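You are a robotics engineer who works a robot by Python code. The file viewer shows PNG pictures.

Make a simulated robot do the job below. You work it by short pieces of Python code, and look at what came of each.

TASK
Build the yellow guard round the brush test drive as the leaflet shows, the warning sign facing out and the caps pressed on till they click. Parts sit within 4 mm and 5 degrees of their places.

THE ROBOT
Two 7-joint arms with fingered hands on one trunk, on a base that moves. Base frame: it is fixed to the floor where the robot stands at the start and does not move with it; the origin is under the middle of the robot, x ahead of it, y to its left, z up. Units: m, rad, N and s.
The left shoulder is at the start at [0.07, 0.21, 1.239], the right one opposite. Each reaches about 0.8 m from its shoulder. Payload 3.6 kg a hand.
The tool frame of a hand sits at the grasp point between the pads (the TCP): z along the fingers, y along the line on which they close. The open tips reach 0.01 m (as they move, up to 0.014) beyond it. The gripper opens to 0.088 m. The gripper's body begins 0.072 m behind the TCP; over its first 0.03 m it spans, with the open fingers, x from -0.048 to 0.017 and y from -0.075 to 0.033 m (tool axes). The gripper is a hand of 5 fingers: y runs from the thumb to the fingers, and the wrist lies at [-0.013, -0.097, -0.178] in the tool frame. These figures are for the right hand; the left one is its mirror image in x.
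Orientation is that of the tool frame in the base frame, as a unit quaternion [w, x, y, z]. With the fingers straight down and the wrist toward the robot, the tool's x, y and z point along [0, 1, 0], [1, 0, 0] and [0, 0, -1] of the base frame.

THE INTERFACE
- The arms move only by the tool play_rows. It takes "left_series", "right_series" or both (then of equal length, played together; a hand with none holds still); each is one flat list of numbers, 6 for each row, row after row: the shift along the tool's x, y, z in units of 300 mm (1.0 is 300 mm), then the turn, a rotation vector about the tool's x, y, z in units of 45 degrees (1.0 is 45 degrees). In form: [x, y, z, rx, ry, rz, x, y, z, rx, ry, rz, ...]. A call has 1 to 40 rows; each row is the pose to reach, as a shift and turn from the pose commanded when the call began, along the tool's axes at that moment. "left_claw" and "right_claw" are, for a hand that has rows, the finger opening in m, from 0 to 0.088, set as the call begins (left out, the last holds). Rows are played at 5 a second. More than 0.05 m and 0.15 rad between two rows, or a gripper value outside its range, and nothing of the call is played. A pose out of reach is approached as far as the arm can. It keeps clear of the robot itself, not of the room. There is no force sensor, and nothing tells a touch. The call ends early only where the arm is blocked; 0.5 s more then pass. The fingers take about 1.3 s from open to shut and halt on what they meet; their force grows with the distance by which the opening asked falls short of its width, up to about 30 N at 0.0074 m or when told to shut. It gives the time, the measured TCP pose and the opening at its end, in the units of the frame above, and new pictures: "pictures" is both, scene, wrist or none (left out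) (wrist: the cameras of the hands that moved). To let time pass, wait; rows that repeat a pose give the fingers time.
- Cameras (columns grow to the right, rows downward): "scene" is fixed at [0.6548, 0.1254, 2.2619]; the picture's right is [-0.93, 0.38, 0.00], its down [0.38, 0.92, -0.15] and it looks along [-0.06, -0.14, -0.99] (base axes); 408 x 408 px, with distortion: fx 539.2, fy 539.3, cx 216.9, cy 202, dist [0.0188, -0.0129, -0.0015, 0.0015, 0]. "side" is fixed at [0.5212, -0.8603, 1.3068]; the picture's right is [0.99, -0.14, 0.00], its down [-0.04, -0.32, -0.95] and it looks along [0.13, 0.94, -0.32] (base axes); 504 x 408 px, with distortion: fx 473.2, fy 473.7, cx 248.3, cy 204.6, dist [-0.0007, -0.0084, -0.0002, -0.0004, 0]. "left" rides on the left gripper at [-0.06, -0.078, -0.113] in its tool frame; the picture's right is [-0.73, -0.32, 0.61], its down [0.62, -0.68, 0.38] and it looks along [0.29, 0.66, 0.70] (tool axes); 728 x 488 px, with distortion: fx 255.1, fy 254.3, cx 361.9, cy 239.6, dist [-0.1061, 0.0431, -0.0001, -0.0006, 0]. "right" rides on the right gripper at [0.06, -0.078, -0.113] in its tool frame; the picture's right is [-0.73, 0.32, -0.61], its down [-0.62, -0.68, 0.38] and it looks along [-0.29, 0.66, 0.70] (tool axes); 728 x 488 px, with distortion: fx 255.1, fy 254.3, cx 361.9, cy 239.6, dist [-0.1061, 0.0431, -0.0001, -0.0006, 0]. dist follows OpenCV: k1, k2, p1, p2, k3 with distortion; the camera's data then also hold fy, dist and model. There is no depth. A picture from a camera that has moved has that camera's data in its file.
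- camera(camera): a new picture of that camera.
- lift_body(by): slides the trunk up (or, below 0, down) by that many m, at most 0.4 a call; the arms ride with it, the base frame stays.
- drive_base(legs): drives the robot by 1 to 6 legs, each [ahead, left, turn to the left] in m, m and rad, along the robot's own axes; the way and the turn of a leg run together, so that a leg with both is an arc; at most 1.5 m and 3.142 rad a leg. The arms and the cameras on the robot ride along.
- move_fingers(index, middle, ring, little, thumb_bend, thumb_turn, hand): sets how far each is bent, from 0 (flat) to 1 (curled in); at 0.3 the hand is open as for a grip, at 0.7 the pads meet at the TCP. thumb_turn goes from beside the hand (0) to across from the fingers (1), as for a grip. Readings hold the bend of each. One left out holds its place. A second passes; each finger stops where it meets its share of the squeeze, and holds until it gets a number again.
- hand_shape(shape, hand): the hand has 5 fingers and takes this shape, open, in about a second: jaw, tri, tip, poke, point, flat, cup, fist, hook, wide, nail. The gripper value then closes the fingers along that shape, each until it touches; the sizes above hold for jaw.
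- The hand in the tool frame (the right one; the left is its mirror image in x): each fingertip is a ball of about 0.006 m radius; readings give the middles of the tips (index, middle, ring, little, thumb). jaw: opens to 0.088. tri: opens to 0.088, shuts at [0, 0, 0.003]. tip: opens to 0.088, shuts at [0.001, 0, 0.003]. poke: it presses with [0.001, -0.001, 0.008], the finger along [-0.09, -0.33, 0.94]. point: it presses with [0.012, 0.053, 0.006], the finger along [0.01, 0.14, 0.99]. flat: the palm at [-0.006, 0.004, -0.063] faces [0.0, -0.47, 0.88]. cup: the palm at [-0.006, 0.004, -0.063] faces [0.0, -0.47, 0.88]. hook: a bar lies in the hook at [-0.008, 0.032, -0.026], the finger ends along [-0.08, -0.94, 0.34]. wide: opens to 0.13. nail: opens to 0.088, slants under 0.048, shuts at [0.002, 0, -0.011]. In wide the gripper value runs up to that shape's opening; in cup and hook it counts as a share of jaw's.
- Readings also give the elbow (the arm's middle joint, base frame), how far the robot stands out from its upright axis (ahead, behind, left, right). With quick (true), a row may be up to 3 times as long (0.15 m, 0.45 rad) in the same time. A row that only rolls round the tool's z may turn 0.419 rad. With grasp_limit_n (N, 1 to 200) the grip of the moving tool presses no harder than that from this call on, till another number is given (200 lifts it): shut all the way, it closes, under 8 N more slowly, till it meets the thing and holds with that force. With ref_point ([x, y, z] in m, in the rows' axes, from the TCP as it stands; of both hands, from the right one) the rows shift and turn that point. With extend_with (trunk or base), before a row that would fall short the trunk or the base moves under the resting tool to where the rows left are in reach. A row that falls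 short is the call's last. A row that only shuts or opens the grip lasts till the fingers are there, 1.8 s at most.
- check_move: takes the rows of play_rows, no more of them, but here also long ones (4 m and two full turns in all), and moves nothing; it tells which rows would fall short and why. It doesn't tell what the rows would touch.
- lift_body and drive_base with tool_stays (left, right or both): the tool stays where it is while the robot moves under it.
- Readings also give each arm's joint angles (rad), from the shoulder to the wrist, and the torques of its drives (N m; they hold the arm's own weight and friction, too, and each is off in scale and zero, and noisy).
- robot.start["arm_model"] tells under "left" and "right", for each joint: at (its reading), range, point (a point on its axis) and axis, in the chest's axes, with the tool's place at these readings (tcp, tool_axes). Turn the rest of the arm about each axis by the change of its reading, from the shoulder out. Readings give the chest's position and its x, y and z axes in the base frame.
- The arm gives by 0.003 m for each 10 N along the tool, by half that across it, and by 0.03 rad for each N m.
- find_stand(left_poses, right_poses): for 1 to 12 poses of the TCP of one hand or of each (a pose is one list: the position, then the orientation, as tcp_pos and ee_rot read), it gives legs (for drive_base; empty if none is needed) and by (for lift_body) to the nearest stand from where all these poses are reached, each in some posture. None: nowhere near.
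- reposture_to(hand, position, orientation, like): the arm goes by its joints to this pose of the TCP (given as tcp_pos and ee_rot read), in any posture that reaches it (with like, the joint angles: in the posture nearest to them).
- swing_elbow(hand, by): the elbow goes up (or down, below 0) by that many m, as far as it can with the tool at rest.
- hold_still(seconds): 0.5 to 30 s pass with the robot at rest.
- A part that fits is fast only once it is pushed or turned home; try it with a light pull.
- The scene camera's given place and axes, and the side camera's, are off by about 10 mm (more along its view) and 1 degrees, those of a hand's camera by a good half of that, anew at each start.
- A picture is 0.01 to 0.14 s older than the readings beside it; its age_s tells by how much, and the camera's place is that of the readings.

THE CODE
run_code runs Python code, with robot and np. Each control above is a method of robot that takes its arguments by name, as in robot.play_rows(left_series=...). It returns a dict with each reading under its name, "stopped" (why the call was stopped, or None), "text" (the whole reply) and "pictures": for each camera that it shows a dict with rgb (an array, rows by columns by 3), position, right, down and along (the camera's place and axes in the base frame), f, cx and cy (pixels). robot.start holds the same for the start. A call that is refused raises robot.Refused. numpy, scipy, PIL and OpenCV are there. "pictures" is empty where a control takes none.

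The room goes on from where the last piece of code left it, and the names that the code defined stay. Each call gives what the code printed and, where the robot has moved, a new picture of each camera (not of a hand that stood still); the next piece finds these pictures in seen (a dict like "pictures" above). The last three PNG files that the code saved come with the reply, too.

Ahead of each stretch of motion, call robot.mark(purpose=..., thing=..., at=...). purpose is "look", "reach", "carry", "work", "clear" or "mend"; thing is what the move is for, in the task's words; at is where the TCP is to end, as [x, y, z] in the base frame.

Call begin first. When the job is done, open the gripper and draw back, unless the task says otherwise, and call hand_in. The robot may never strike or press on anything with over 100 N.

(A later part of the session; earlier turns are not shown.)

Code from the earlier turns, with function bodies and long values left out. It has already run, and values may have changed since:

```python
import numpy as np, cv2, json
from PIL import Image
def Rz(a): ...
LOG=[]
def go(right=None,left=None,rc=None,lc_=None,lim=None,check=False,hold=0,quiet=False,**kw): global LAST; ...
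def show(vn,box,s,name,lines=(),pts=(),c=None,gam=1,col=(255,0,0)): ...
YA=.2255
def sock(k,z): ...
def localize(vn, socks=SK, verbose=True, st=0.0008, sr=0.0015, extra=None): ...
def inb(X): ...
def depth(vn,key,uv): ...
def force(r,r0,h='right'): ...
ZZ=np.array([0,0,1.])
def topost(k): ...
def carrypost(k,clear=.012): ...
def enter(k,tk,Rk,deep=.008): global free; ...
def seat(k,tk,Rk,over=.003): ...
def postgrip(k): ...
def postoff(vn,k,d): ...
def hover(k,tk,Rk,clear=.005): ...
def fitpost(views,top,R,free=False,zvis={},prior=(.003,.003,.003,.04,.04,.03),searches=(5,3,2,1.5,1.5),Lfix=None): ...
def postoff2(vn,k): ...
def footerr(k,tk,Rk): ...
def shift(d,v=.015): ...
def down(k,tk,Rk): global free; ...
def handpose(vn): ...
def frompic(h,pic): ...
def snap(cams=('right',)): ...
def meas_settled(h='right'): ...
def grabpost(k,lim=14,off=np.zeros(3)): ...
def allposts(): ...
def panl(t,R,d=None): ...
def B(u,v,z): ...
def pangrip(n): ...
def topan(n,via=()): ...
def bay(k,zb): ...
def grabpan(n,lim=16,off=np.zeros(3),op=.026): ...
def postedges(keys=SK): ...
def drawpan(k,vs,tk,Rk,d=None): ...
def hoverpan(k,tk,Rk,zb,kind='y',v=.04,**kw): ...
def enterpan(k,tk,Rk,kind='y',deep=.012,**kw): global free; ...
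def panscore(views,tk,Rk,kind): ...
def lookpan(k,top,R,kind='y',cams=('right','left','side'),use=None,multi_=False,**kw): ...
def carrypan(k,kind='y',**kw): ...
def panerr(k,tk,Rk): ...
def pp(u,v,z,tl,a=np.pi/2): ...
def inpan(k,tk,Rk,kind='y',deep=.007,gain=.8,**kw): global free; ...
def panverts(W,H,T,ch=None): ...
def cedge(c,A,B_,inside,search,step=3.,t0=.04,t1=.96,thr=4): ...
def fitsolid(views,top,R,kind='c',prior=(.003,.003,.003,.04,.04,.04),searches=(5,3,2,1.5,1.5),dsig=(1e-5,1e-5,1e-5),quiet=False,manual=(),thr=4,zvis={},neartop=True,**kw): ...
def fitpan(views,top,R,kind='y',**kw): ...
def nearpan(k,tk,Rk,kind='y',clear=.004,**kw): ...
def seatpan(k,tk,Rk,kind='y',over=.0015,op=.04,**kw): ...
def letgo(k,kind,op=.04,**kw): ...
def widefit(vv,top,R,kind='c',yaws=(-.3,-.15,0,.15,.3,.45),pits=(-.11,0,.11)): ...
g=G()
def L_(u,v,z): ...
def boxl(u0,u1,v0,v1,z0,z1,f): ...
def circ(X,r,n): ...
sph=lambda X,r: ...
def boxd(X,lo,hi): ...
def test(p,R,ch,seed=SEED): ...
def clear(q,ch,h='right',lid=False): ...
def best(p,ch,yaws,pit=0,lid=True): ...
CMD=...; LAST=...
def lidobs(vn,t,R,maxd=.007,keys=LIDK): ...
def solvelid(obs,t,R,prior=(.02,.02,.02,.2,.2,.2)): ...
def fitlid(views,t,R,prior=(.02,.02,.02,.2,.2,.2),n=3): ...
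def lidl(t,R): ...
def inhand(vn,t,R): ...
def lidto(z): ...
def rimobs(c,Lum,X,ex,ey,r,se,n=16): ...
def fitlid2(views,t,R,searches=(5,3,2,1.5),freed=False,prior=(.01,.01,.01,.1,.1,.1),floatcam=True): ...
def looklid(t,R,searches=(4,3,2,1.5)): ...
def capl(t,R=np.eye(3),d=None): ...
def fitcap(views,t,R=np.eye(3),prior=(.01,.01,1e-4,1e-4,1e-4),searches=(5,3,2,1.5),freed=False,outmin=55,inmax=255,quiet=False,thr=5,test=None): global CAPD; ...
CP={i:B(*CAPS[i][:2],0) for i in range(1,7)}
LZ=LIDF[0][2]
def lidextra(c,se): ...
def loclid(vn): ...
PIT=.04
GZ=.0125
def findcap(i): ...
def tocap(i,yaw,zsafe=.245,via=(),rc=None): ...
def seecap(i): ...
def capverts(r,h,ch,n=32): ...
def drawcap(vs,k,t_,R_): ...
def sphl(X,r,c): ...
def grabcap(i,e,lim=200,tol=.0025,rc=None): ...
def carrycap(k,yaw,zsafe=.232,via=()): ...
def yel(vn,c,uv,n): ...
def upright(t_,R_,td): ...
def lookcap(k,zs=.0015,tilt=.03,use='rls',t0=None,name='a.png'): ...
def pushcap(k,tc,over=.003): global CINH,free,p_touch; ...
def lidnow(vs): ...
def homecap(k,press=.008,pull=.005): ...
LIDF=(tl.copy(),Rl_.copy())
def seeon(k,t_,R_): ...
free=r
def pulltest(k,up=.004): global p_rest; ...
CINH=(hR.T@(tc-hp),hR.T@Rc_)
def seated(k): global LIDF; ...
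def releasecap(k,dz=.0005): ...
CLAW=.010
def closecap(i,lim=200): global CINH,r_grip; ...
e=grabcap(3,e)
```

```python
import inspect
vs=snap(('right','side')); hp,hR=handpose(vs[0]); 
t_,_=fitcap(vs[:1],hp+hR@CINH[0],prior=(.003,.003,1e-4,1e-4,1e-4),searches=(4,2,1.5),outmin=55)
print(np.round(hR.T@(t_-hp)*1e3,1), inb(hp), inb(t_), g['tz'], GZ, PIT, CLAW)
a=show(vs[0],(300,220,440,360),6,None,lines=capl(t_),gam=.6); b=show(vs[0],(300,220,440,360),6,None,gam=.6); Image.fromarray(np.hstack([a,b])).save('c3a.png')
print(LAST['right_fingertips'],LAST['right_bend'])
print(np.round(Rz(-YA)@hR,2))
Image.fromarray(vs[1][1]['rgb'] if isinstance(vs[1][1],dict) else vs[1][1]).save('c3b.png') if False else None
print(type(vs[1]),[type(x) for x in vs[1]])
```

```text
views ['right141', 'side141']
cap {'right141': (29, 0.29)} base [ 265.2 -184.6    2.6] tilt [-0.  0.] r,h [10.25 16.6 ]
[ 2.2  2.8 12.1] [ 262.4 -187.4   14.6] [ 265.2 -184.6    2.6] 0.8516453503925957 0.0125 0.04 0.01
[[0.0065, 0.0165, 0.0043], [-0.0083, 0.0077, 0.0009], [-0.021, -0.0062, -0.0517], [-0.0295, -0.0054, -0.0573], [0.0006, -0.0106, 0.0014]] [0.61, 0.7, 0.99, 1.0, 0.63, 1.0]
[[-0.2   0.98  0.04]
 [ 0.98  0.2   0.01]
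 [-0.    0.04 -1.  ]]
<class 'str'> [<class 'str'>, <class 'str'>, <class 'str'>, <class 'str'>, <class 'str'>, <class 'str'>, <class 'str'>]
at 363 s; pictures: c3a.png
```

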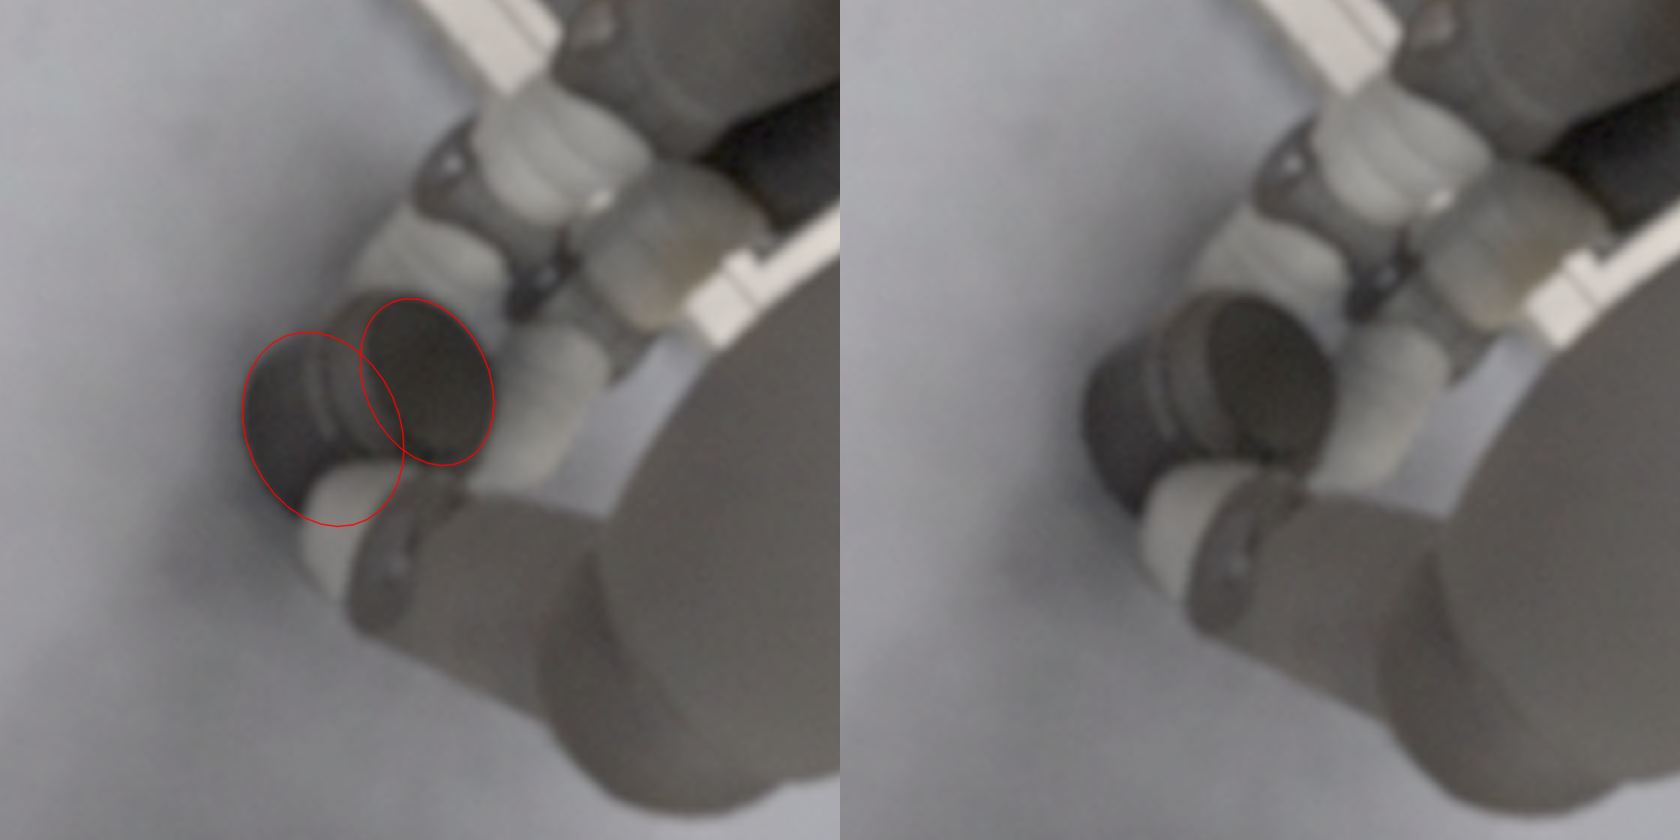

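```python
p,R=CMD['right']
d=R@np.array([.003,.003,0]); d[2]=-.0018
robot.mark(purpose='mend',thing='cap',at=(p+d).tolist())
r=go(right=[(p,R,.02)],rc=.034)
r=shift(d,.012)
CP[3]=np.r_[t_[:2],g['tz']]
e=seecap(3); print(LAST['right_fingertips'])
```

```text
right pos [ 0.8214 -0.0209  0.8668] err mm [ 0.5 -1.8  2.7] rot err mrad [-2.2  3.3  3.7] gap 0.0335 q [1.422, 0.347, -2.114, 0.864, 1.466, -0.391, 0.564] tq [15.93, -0.09, 3.41, -1.29, -0.04, 0.4, 0.11]
t 364.2 stopped None chest [0.1035, 0.0066, 1.2414]
right pos [ 0.8226 -0.0164  0.8635] err mm [ 0.2 -1.3  1.2] rot err mrad [-2.2  3.3  3.7] gap 0.0337 q [1.408, 0.328, -2.101, 0.829, 1.485, -0.396, 0.536] tq [15.6, -0.26, 3.43, -1.5, -0.01, 0.46, 0.09]
t 365.2 stopped None chest [0.1035, 0.0067, 1.2414]
views ['right142', 'side142']
cap {'right142': (43, 0.22)} base [ 264.8 -182.5    0. ] tilt [ 0. -0.] r,h [10.25 16.6 ]
to grip pose mm (U,V,z) [-0.9 -0.3  0.5] elbow [ -78.3 -296.1  330. ] (70, 9)
[[0.0077, 0.0233, 0.0041], [-0.0075, 0.0229, 0.0037], [-0.0205, -0.0064, -0.0472], [-0.0303, -0.0074, -0.0519], [0.0004, -0.0226, 0.0023]]
at 365 s; pictures: scene, right, side, a.png
```

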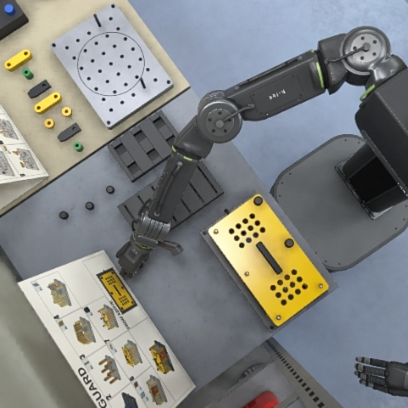

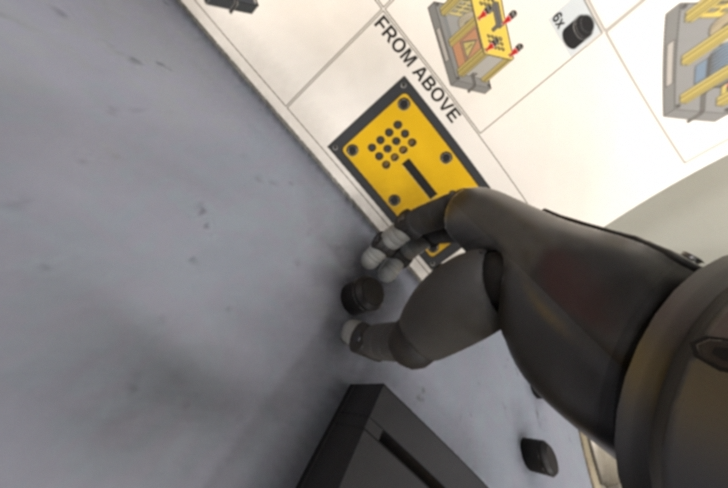

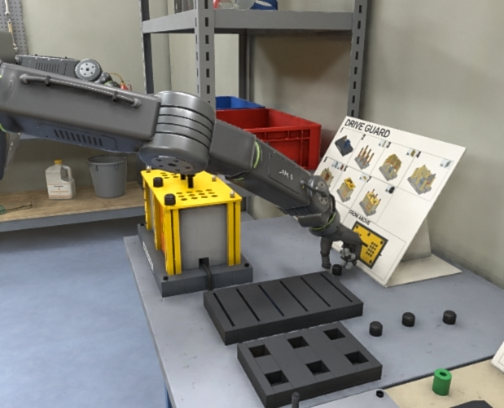

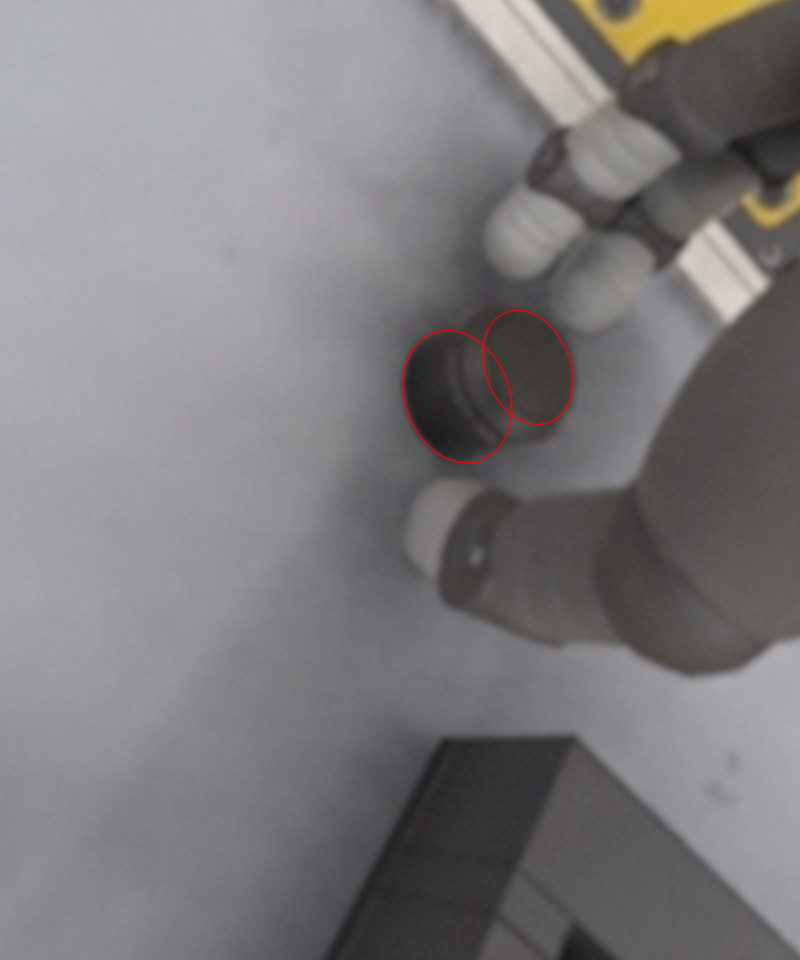

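```python
robot.mark(purpose='reach',thing='cap',at=CMD['right'][0].tolist())
closecap(3)
```

```text
right pos [ 0.8227 -0.0163  0.8635] err mm [ 0.3 -1.2  1.2] rot err mrad [-2.2  3.3  3.7] gap 0.0171 q [1.407, 0.328, -2.101, 0.829, 1.485, -0.396, 0.536] tq [15.98, -0.01, 3.37, -1.31, -0.05, 0.41, 0.11]
t 366.5 stopped None chest [0.1035, 0.0067, 1.2414]
[[0.0041, 0.0145, 0.0032], [-0.0097, 0.0112, 0.0016], [-0.021, -0.006, -0.0495], [-0.0296, -0.0073, -0.0533], [0.0014, -0.0105, 0.0006]]
views ['right143', 'side143']
cap {'right143': (30, 0.28)} base [ 270.1 -182.7    0. ] tilt [-0.  0.] r,h [10.25 16.6 ]
cap base in hand [-1.3  3.5 12.2]
at 366 s; pictures: scene, right, side, c.png
```

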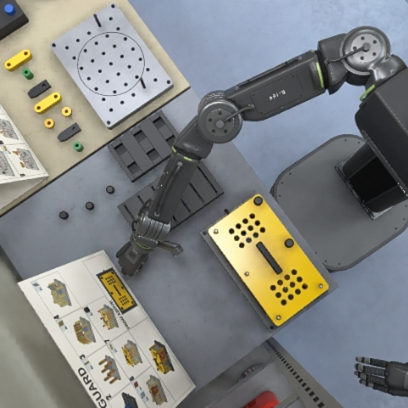

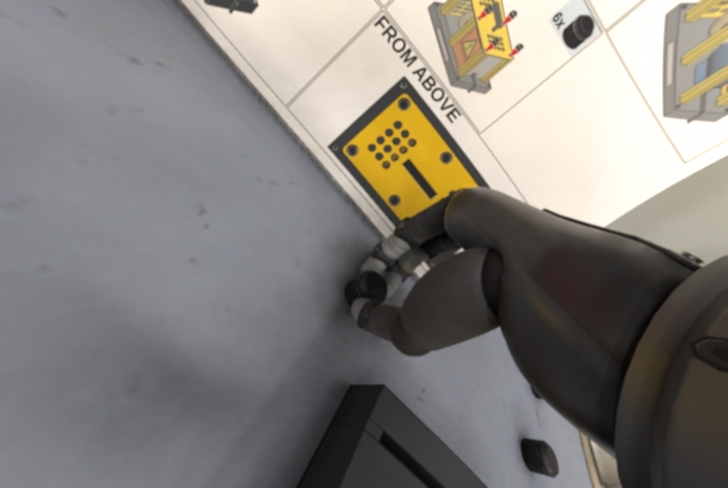

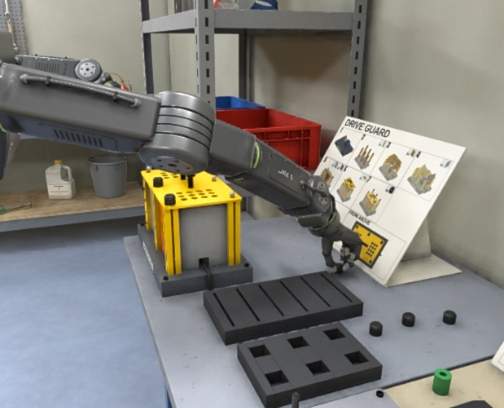

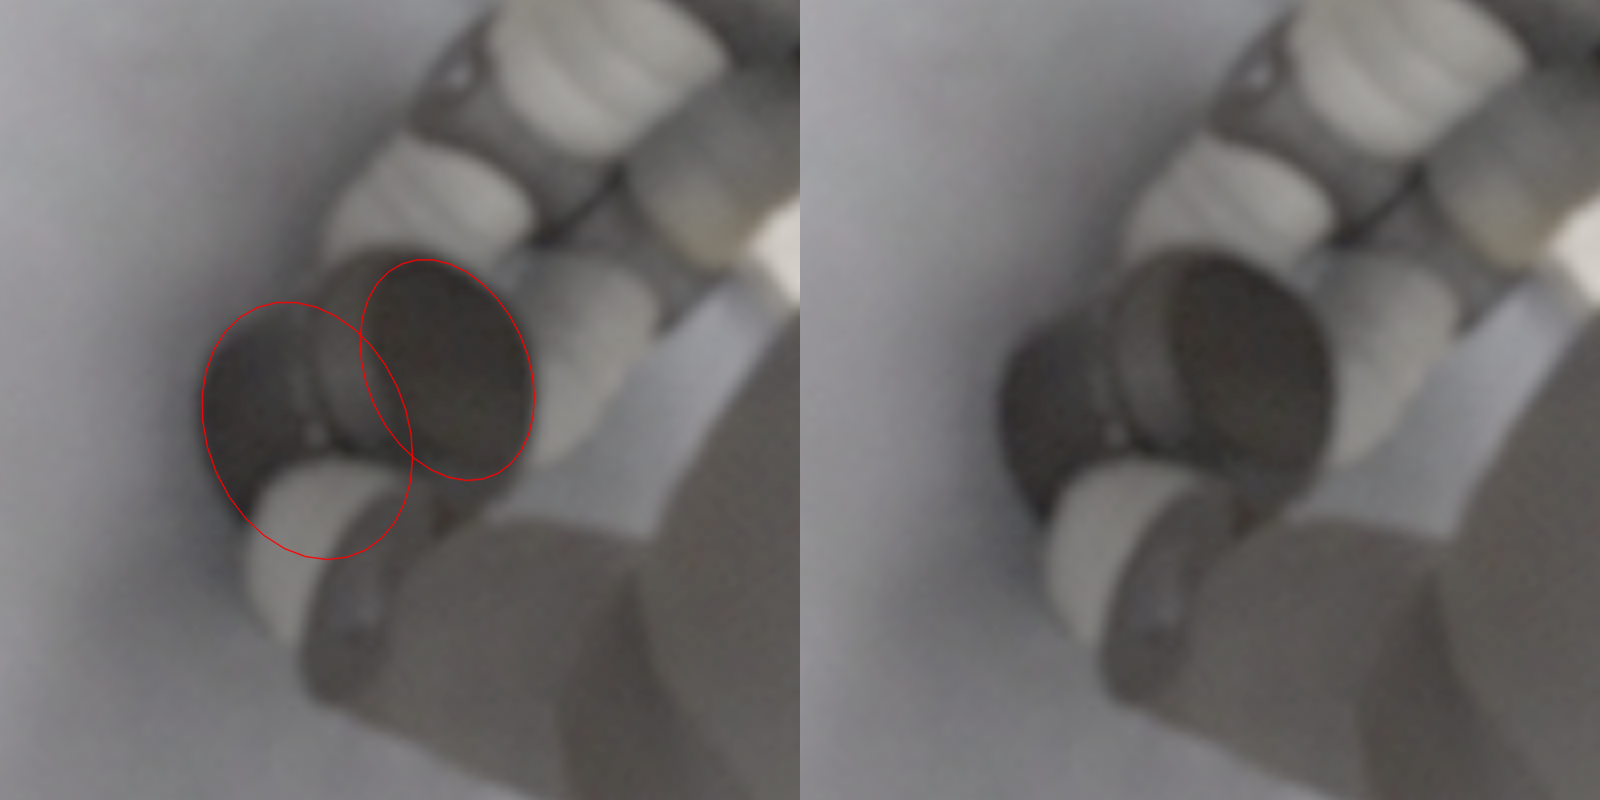

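```python
for r_ in LOG[-45:]:
    ft=np.array(r_['right_fingertips'])*1e3
    if r_['right_finger_gap']<.025: print(round(r_['clock'],1) if not isinstance(r_['clock'],(list,str)) else r_['clock'],r_['right_finger_gap'],ft[[0,1,4]].round(1).tolist())
hp,hR=handpose('right143')
t_,R_=fitcap(['right143'],hp+hR@CINH[0],prior=(.003,.003,.0005,.1,.1),searches=(4,2,1.5),outmin=55)
print(np.round(Rz(-YA)@R_[:,2],2))
```

```text
283.7 0.0094 [[8.8, 7.8, 4.3], [-9.2, 7.5, 3.2], [-0.6, -15.1, 2.4]]
288.3 0.0062 [[7.3, 9.6, 4.8], [-7.8, 9.9, 3.1], [0.5, -12.3, 2.5]]
289.9 0.0058 [[7.3, 9.6, 4.8], [-7.8, 9.9, 3.1], [0.5, -12.3, 2.5]]
294.5 0.0057 [[7.3, 9.6, 4.8], [-7.8, 9.9, 3.1], [-0.9, -12.0, 2.1]]
295.7 0.0057 [[7.3, 9.6, 4.8], [-7.8, 9.9, 3.1], [-0.9, -12.0, 2.1]]
297.9 0.0057 [[7.3, 9.6, 4.8], [-7.8, 9.9, 3.1], [-0.9, -12.0, 2.1]]
308.7 0.0115 [[9.4, 10.8, 3.8], [-7.8, 9.9, 2.9], [-1.3, -13.0, 1.9]]
310.1 0.0095 [[9.9, 9.4, 4.1], [-7.8, 9.9, 2.9], [0.5, -12.1, 2.4]]
313.1 0.0087 [[8.4, 10.5, 3.4], [-6.9, 10.3, 3.1], [1.2, -12.7, 2.3]]
314.4 0.0087 [[8.4, 10.5, 3.4], [-6.9, 10.3, 3.1], [1.2, -12.7, 2.3]]
316.1 0.0088 [[9.1, 9.4, 2.8], [-6.9, 10.3, 3.1], [1.4, -13.1, 1.8]]
317.0 0.0096 [[7.4, 10.1, 3.3], [-6.8, 9.7, 2.1], [0.7, -13.1, 2.3]]
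318.4 0.0088 [[8.9, 10.5, 4.1], [-7.3, 10.6, 3.4], [0.5, -11.5, 0.4]]
319.2 0.0089 [[8.9, 10.5, 4.1], [-7.3, 10.6, 3.4], [-0.6, -12.4, 1.0]]
327.5 0.0113 [[9.3, 11.6, 4.2], [-8.0, 10.4, 2.5], [-1.1, -12.6, 2.1]]
331.7 0.0001 [[11.1, 18.0, 5.7], [-8.2, -0.2, 0.2], [0.7, -1.7, 0.5]]
333.2 0.0 [[11.1, 18.0, 5.7], [-7.7, -0.8, 0.1], [-0.1, -2.7, 0.5]]
335.3 0.0 [[11.1, 18.0, 5.7], [-7.7, -0.8, 0.1], [-0.6, -0.3, 0.5]]
336.6 0.0 [[12.9, 18.3, 5.7], [-8.5, -3.6, -1.6], [-0.1, 1.1, -0.2]]
338.7 0.0 [[7.5, 1.6, 3.6], [-8.3, -5.4, -1.2], [0.3, 6.3, -0.8]]
340.9 0.0 [[8.1, 0.9, 2.6], [-7.2, -4.0, -2.1], [1.1, 7.6, -1.5]]
347.1 0.0119 [[8.0, 13.7, 3.9], [-7.7, 11.9, 3.4], [-0.2, -12.8, 1.9]]
348.6 0.015 [[7.0, 12.2, 3.3], [-8.8, 11.0, 2.2], [-0.2, -12.8, 1.9]]
350.9 0.0133 [[6.8, 12.5, 3.0], [-7.5, 11.0, 3.3], [0.0, -13.4, 2.0]]
351.9 0.0142 [[7.5, 12.3, 3.1], [-7.5, 11.0, 3.3], [0.0, -13.4, 2.0]]
362.6 0.0147 [[6.5, 16.5, 4.3], [-8.3, 7.7, 0.9], [0.6, -10.6, 1.4]]
366.5 0.0171 [[4.1, 14.5, 3.2], [-9.7, 11.2, 1.6], [1.4, -10.5, 0.6]]
cap {'right143': (29, 0.15)} base [ 270.3 -183.4    0.1] tilt [-83. -53.] r,h [10.25 16.6 ]
[-0.05  0.08  1.  ]
at 366 s; pictures: none, as the robot has not moved
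```

```python
out=carrycap('nl',0.8)
if out: tc,Rc_,vs=out
```

```text
26 rows every row is in reach
right fingertips at the last pose, as now bent (base frame): [[0.438, 0.219, 1.017], [0.447, 0.208, 1.018], [0.447, 0.186, 1.068], [0.454, 0.18, 1.073], [0.427, 0.196, 1.018]]
right pos [0.432  0.202  1.0495] err mm [-1.6 -2.   1. ] rot err mrad [2.2 2.3 0.6] gap 0.0101 q [1.979, 0.101, -1.939, 2.117, 0.988, -0.89, 1.51] tq [10.55, 0.68, 4.21, -1.28, -0.46, 0.1, 0.12]
t 371.7 stopped None chest [0.1021, 0.0076, 1.2379]
[[0.0077, 0.0142, 0.0038], [-0.0077, 0.0083, 0.0018], [-0.0211, -0.0037, -0.0541], [-0.0309, -0.0054, -0.0587], [-0.0005, -0.0117, 0.0034]]
views ['right144', 'left144', 'side144']
right144 edges 0 other 96 med px 0.11 corr [-1.4 -1.8  0.1  1.7  0.3  0.4]
left144 edges 0 other 179 med px 0.12 corr [ 0.1 -0.1 -0.1  0.  -0.1  1.2]
cap {'right144': (23, 0.15), 'left144': (32, 0.17)} base [-69.1 121.8 185.8] tilt [-63. -23.] r,h [10.25 16.6 ]
cap base - stud foot mm [-9.1  1.8 18.5] axis [-0.04  0.05  1.  ] in hand [ 3.9 -1.5  9.8] hand height over lid 28.4
at 372 s; pictures: scene, right, side, a.png
```

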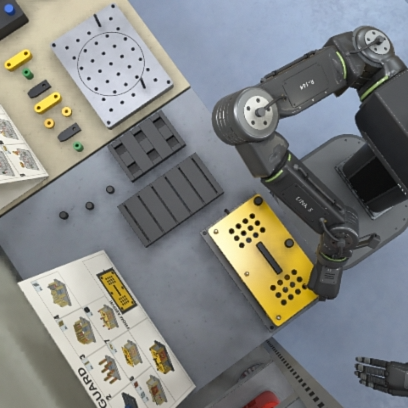

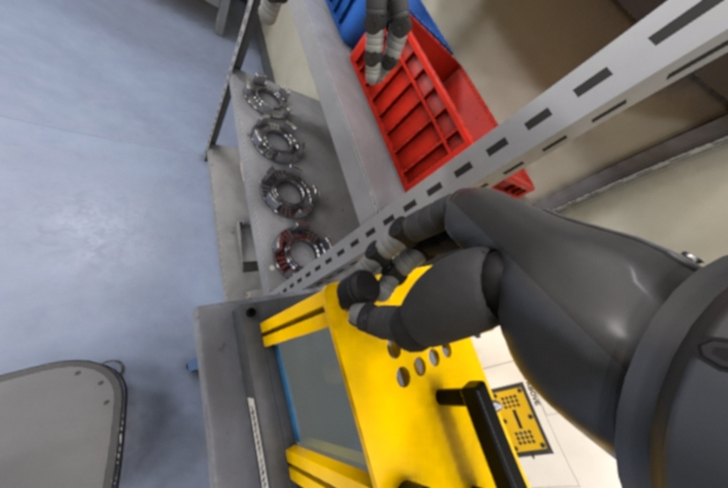

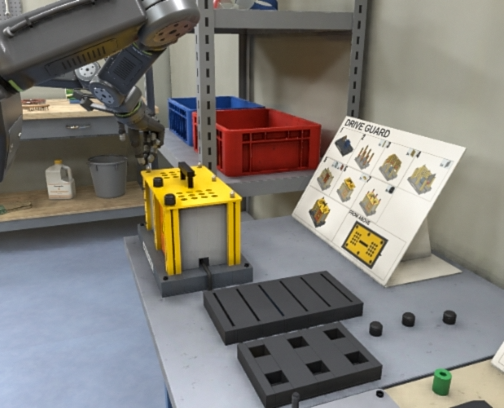

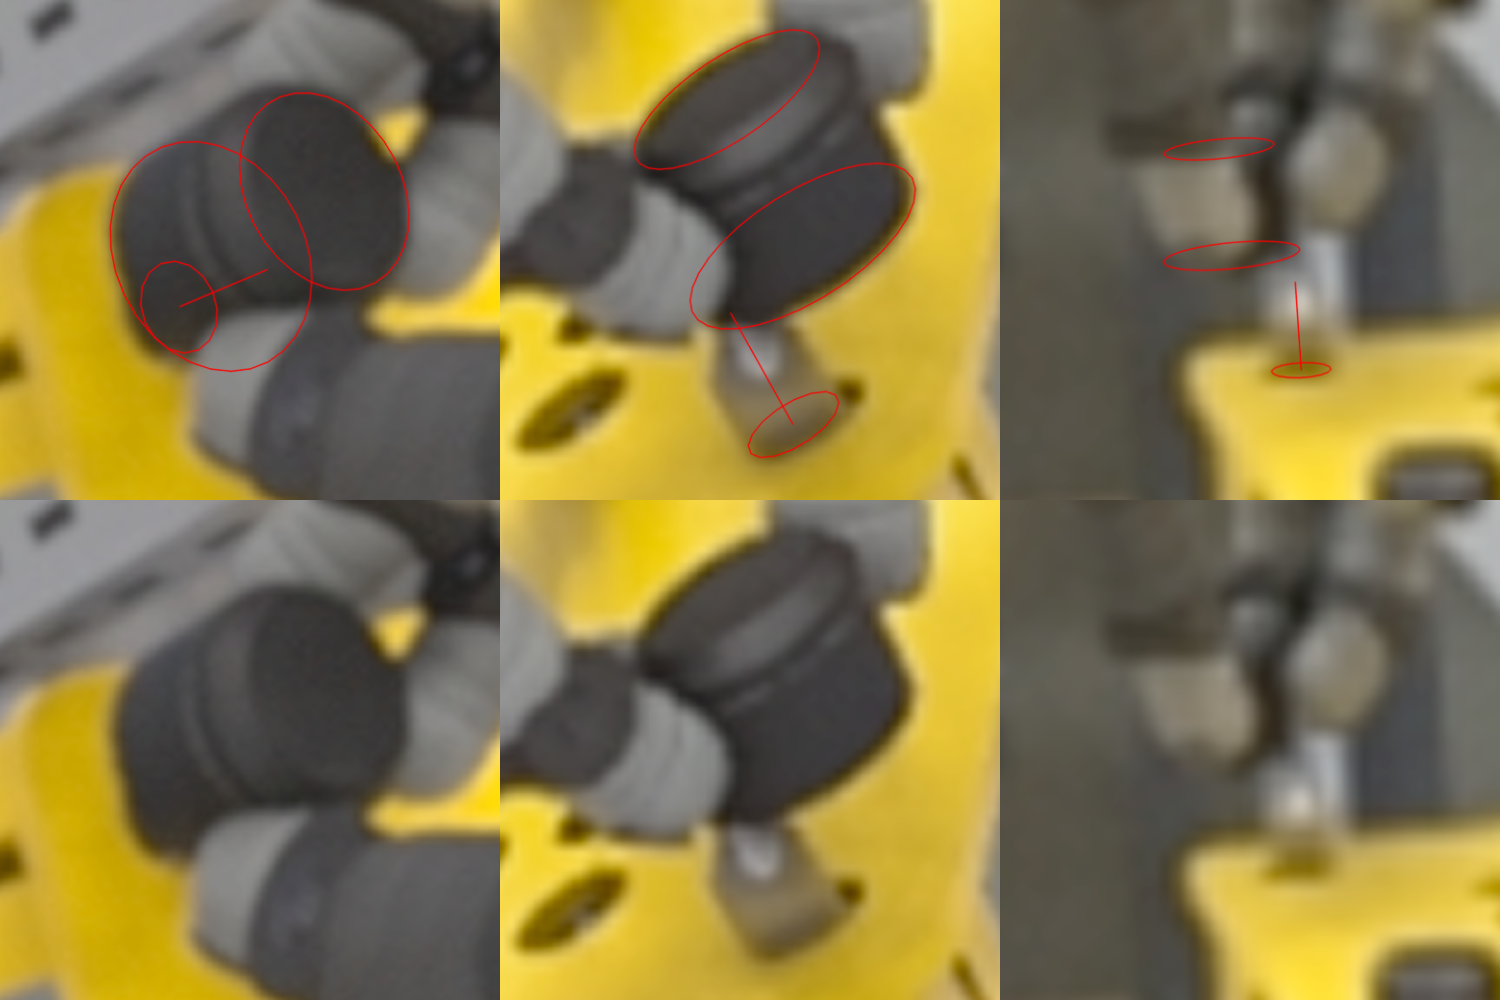

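```python
hp,hR=handpose(vs[0]); CINH=(hR.T@(tc-hp),hR.T@Rc_)
e=tc-sock('nl',LZ); 
r=shift(-e*[.95,.95,0]-ZZ*.002,.02); print(r['right_fingertips'])
tc,Rc_,vs=lookcap('nl')
```

```text
right pos [0.4431 0.204  1.0464] err mm [ 0.7 -0.3 -0.1] rot err mrad [2.2 2.3 0.6] gap 0.0119 q [1.97, 0.112, -1.948, 2.098, 0.99, -0.871, 1.484] tq [10.68, 1.14, 4.39, -1.2, -0.41, 0.12, 0.09]
t 373.0 stopped None chest [0.1021, 0.0076, 1.2379]
[[0.0077, 0.0142, 0.0038], [-0.0077, 0.0083, 0.0018], [-0.0209, -0.0058, -0.0528], [-0.0314, -0.0061, -0.0582], [-0.0001, -0.0123, 0.0021]]
views ['right145', 'left145', 'side145']
right145 edges 0 other 105 med px 0.14 corr [-1.8 -1.4  1.4  0.6  0.1 -0.1]
left145 edges 0 other 151 med px 0.11 corr [-0.   0.1 -0.1  0.3  0.1  1.2]
cap {'right145': (28, 0.07), 'left145': (30, 0.13)} base [-60.4 119.8 184.3] tilt [-85. -31.] r,h [10.25 16.6 ]
cap base - stud foot mm [-0.4 -0.2 17. ] axis [-0.05  0.07  1.  ] in hand [ 3.3 -1.3  9.9] hand height over lid 26.9
at 373 s; pictures: scene, right, side, a.png
```

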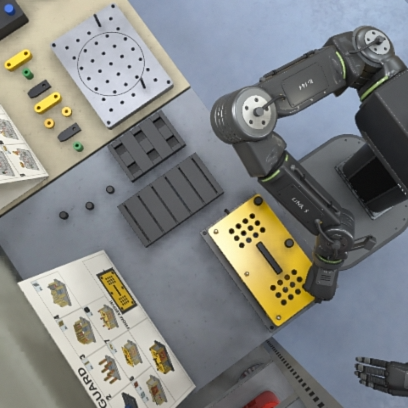

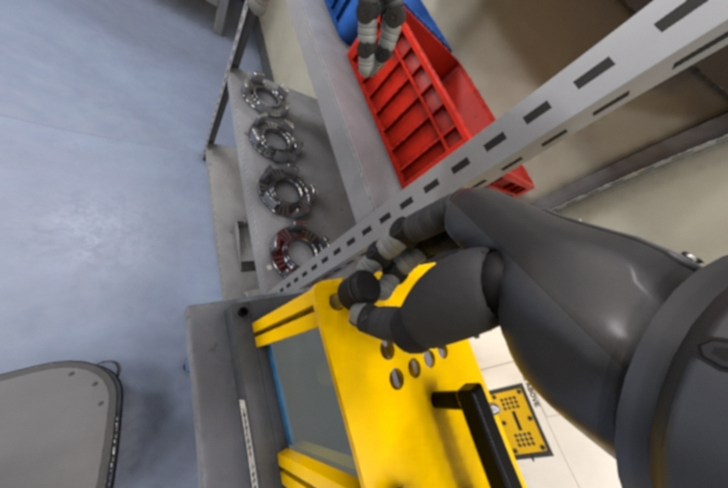

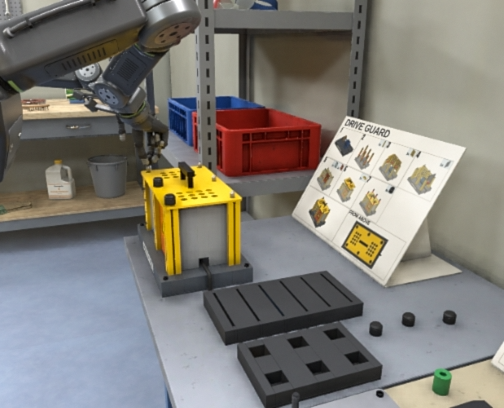

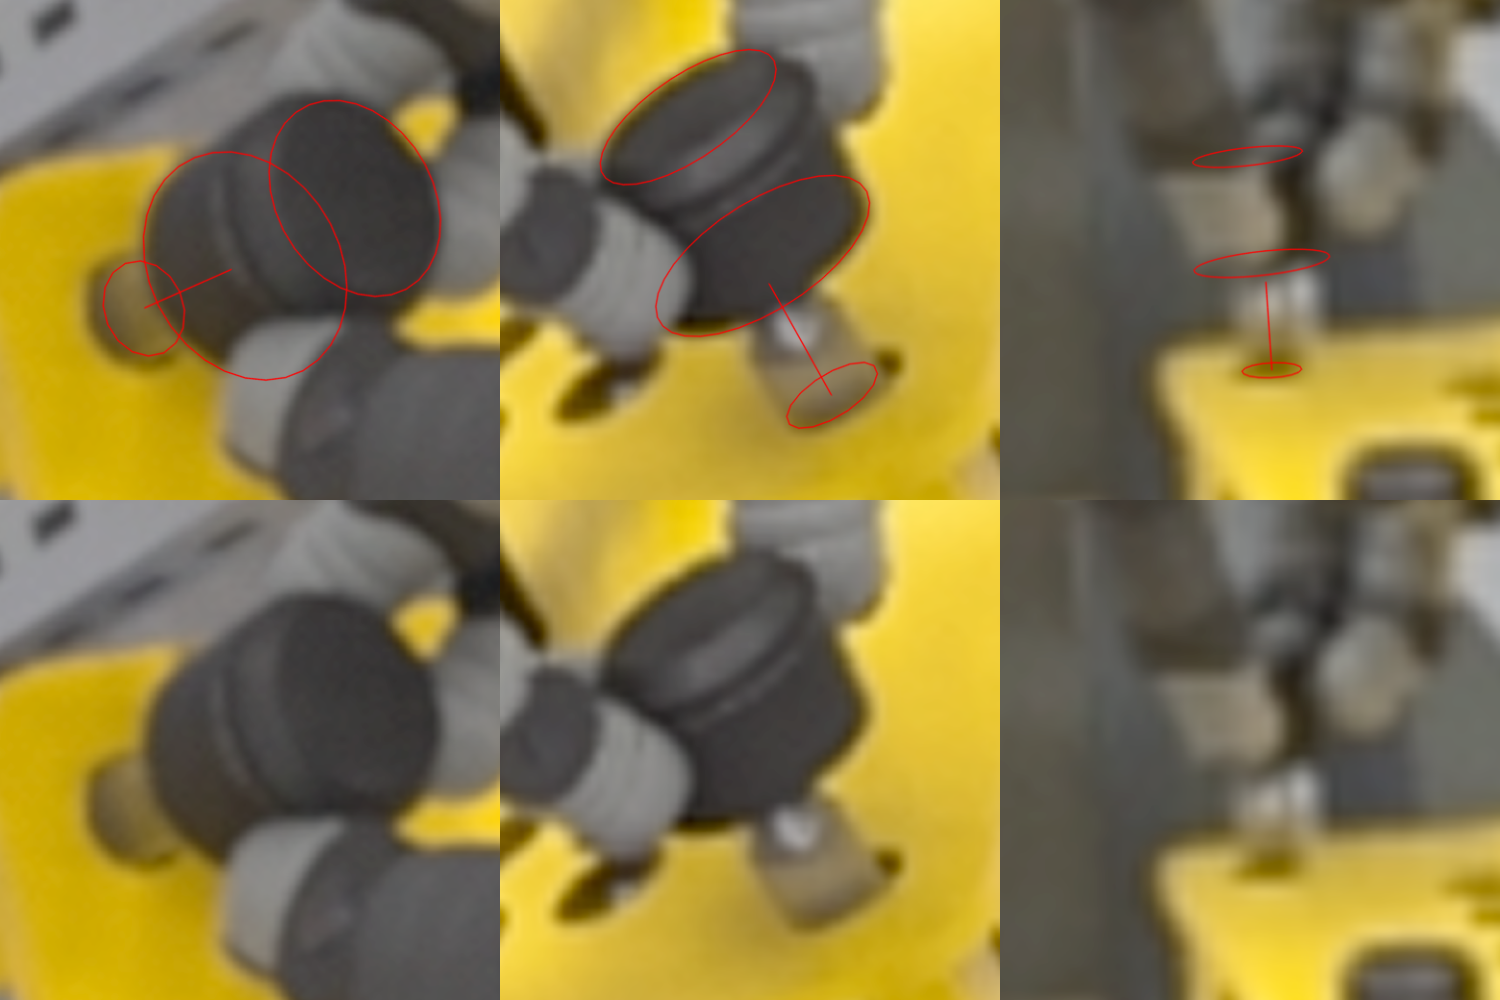

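```python
hp,hR=handpose(vs[0]); CINH=(hR.T@(tc-hp),hR.T@Rc_)
tc,Rc_,vs=pushcap('nl',tc,over=.006)
```

```text
right pos [0.4416 0.2052 1.0289] err mm [-1.1  0.7  5.5] rot err mrad [ 2.2  2.3 -1.4] gap 0.0111 q [1.934, 0.093, -1.983, 2.084, 0.925, -0.866, 1.52] tq [7.84, -0.67, 1.65, 0.07, 0.46, 0.16, 0.06]
t 375.2 stopped None chest [0.1024, 0.0059, 1.2373]
[[0.0073, 0.0138, 0.0034], [-0.0077, 0.0083, 0.0018], [-0.021, -0.0053, -0.0517], [-0.0291, -0.0046, -0.0571], [-0.0001, -0.0123, 0.0021]] force [-1.3  0.1 -8.8]
views ['right146', 'left146', 'side146']
right146 edges 0 other 97 med px 0.19 corr [-2.3 -1.   0.6  0.4  0.5 -1.3]
left146 edges 0 other 127 med px 0.13 corr [ 0.9  0.3 -0.2 -0.6 -0.4  0.3]
cap {'right146': (36, 0.11), 'left146': (32, 0.09), 'side146': (3, 0.49)} base [-60.4 120.7 168.5] tilt [-49. -22.] r,h [10.25 16.6 ]
cap base - stud foot mm [-0.4  0.7  1.2] axis [-0.03  0.04  1.  ] in hand [ 3.6 -1.   7.1] hand height over lid 8.3
at 375 s; pictures: scene, right, side, a.png
```

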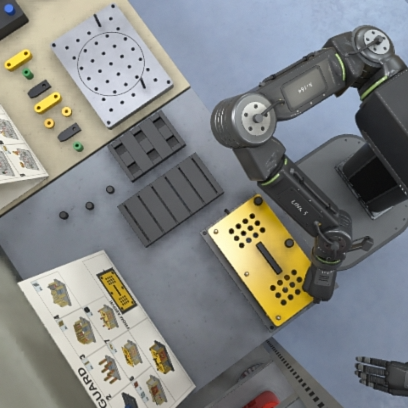

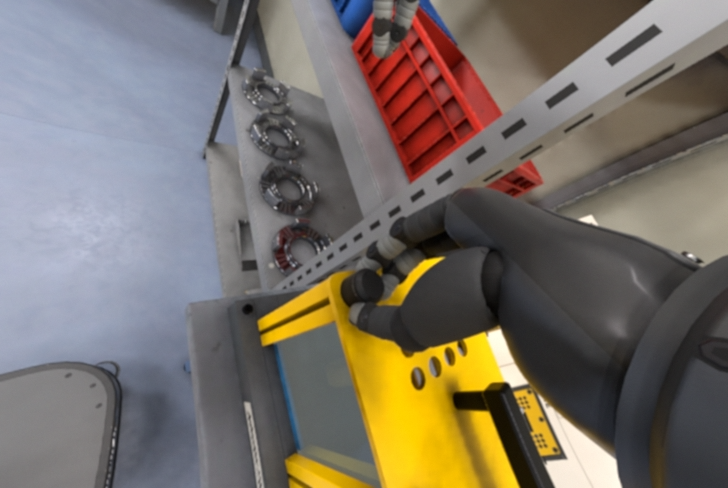

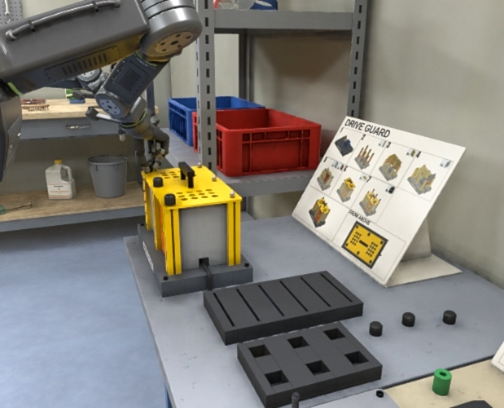

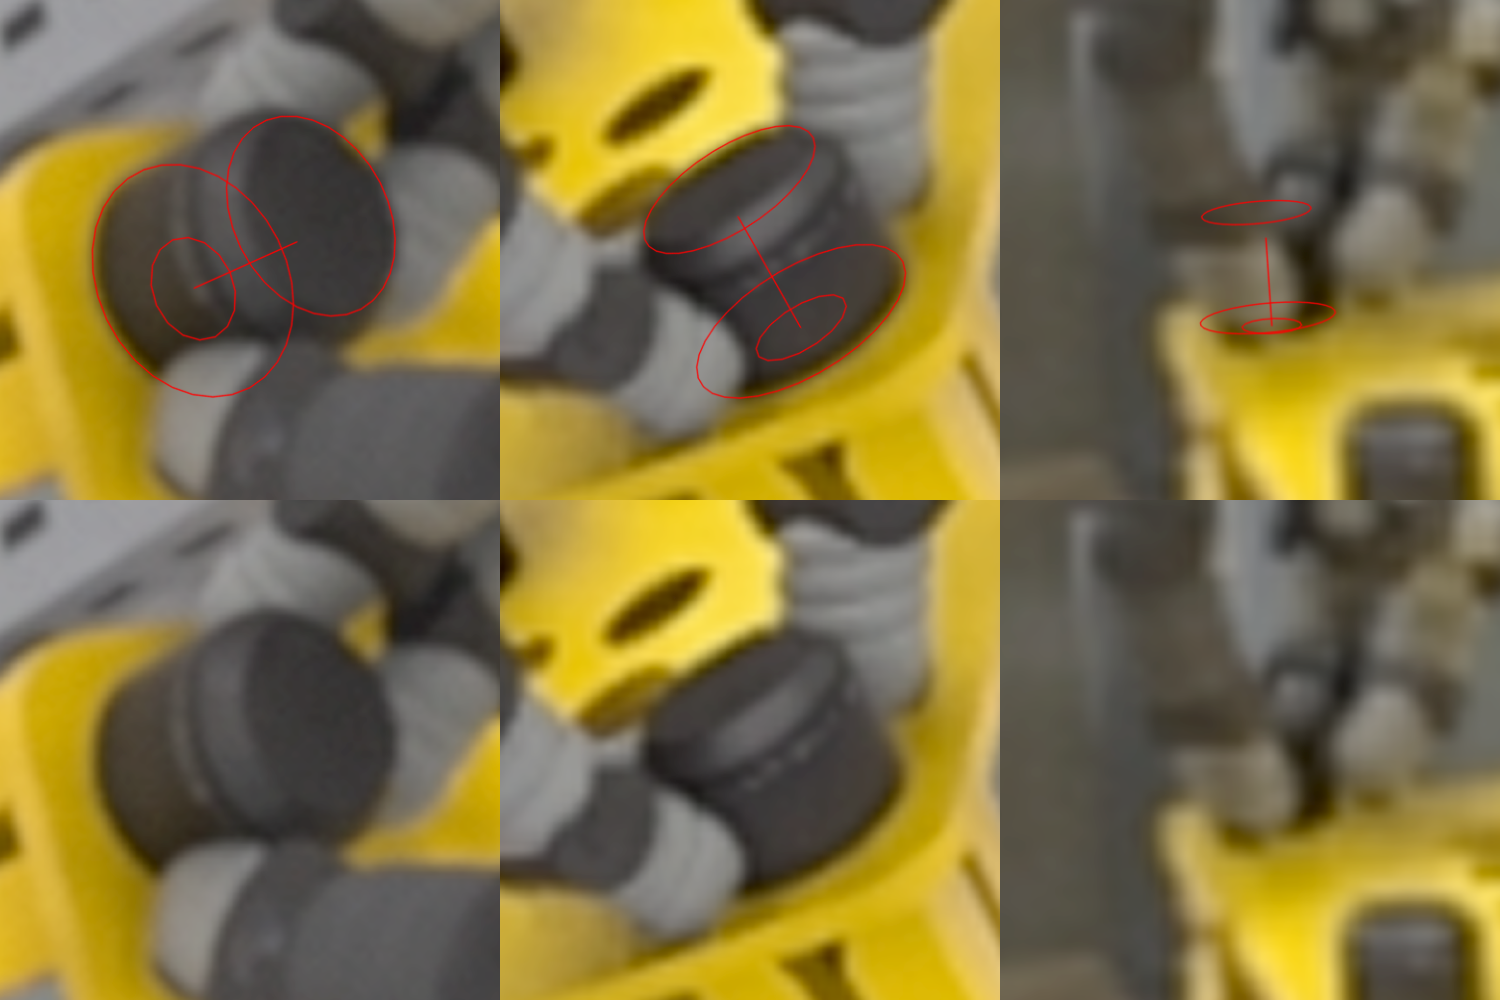

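```python
hp,hR=handpose(vs[0]); CINH=(hR.T@(tc-hp),hR.T@Rc_)
tc,Rc_,vs=pulltest('nl',up=.004)
```

```text
right pos [0.4427 0.2049 1.0317] err mm [-0.   0.4 -1.2] rot err mrad [-0.3  0.8  2.4] gap 0.01 q [1.944, 0.098, -1.976, 2.091, 0.939, -0.867, 1.511] tq [12.66, 1.34, 5.31, -1.11, -0.56, 0.11, 0.15]
t 376.7 stopped None chest [0.1029, 0.0067, 1.237]
[[0.0073, 0.0138, 0.0034], [-0.0082, 0.0101, 0.0027], [-0.0211, -0.0051, -0.0528], [-0.0311, -0.0047, -0.0576], [0.001, -0.0138, 0.0031]] force [-1.  -1.7  4.8]
views ['right147', 'left147', 'side147']
right147 edges 0 other 81 med px 0.18 corr [-3.4 -1.6  0.5  1.2 -0.2  0.5]
left147 edges 0 other 128 med px 0.12 corr [ 0.4  0.5 -0.4  0.1 -0.8 -1.4]
cap {'right147': (37, 0.08), 'left147': (33, 0.15), 'side147': (5, 0.06)} base [-60.5 120.8 168.6] tilt [-47. -19.] r,h [10.25 16.6 ]
cap base - stud foot mm [-0.5  0.8  1.3] axis [-0.03  0.04  1.  ] in hand [ 4.1 -1.4 10.4] hand height over lid 11.8
lid {'left147': (145, 0.15), 'side147': (114, 0.22)} cam [ 0.  0. -0. -0. -0.  0.] dims [  5.75   6.55  75.   135.  ]
 centre [  0.2   0.2 167. ] tilt (U,V,z) mrad [ 4.4 -5.2  7.1] holes-studs mm {'nr': (1.1, -0.2, 2.9), 'nl': (-0.7, -0.2, 3.9), 'fr': (1.1, 0.7, 3.5), 'fl': (-0.6, 0.6, 4.5)}
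at 377 s; pictures: scene, right, side, a.png
```

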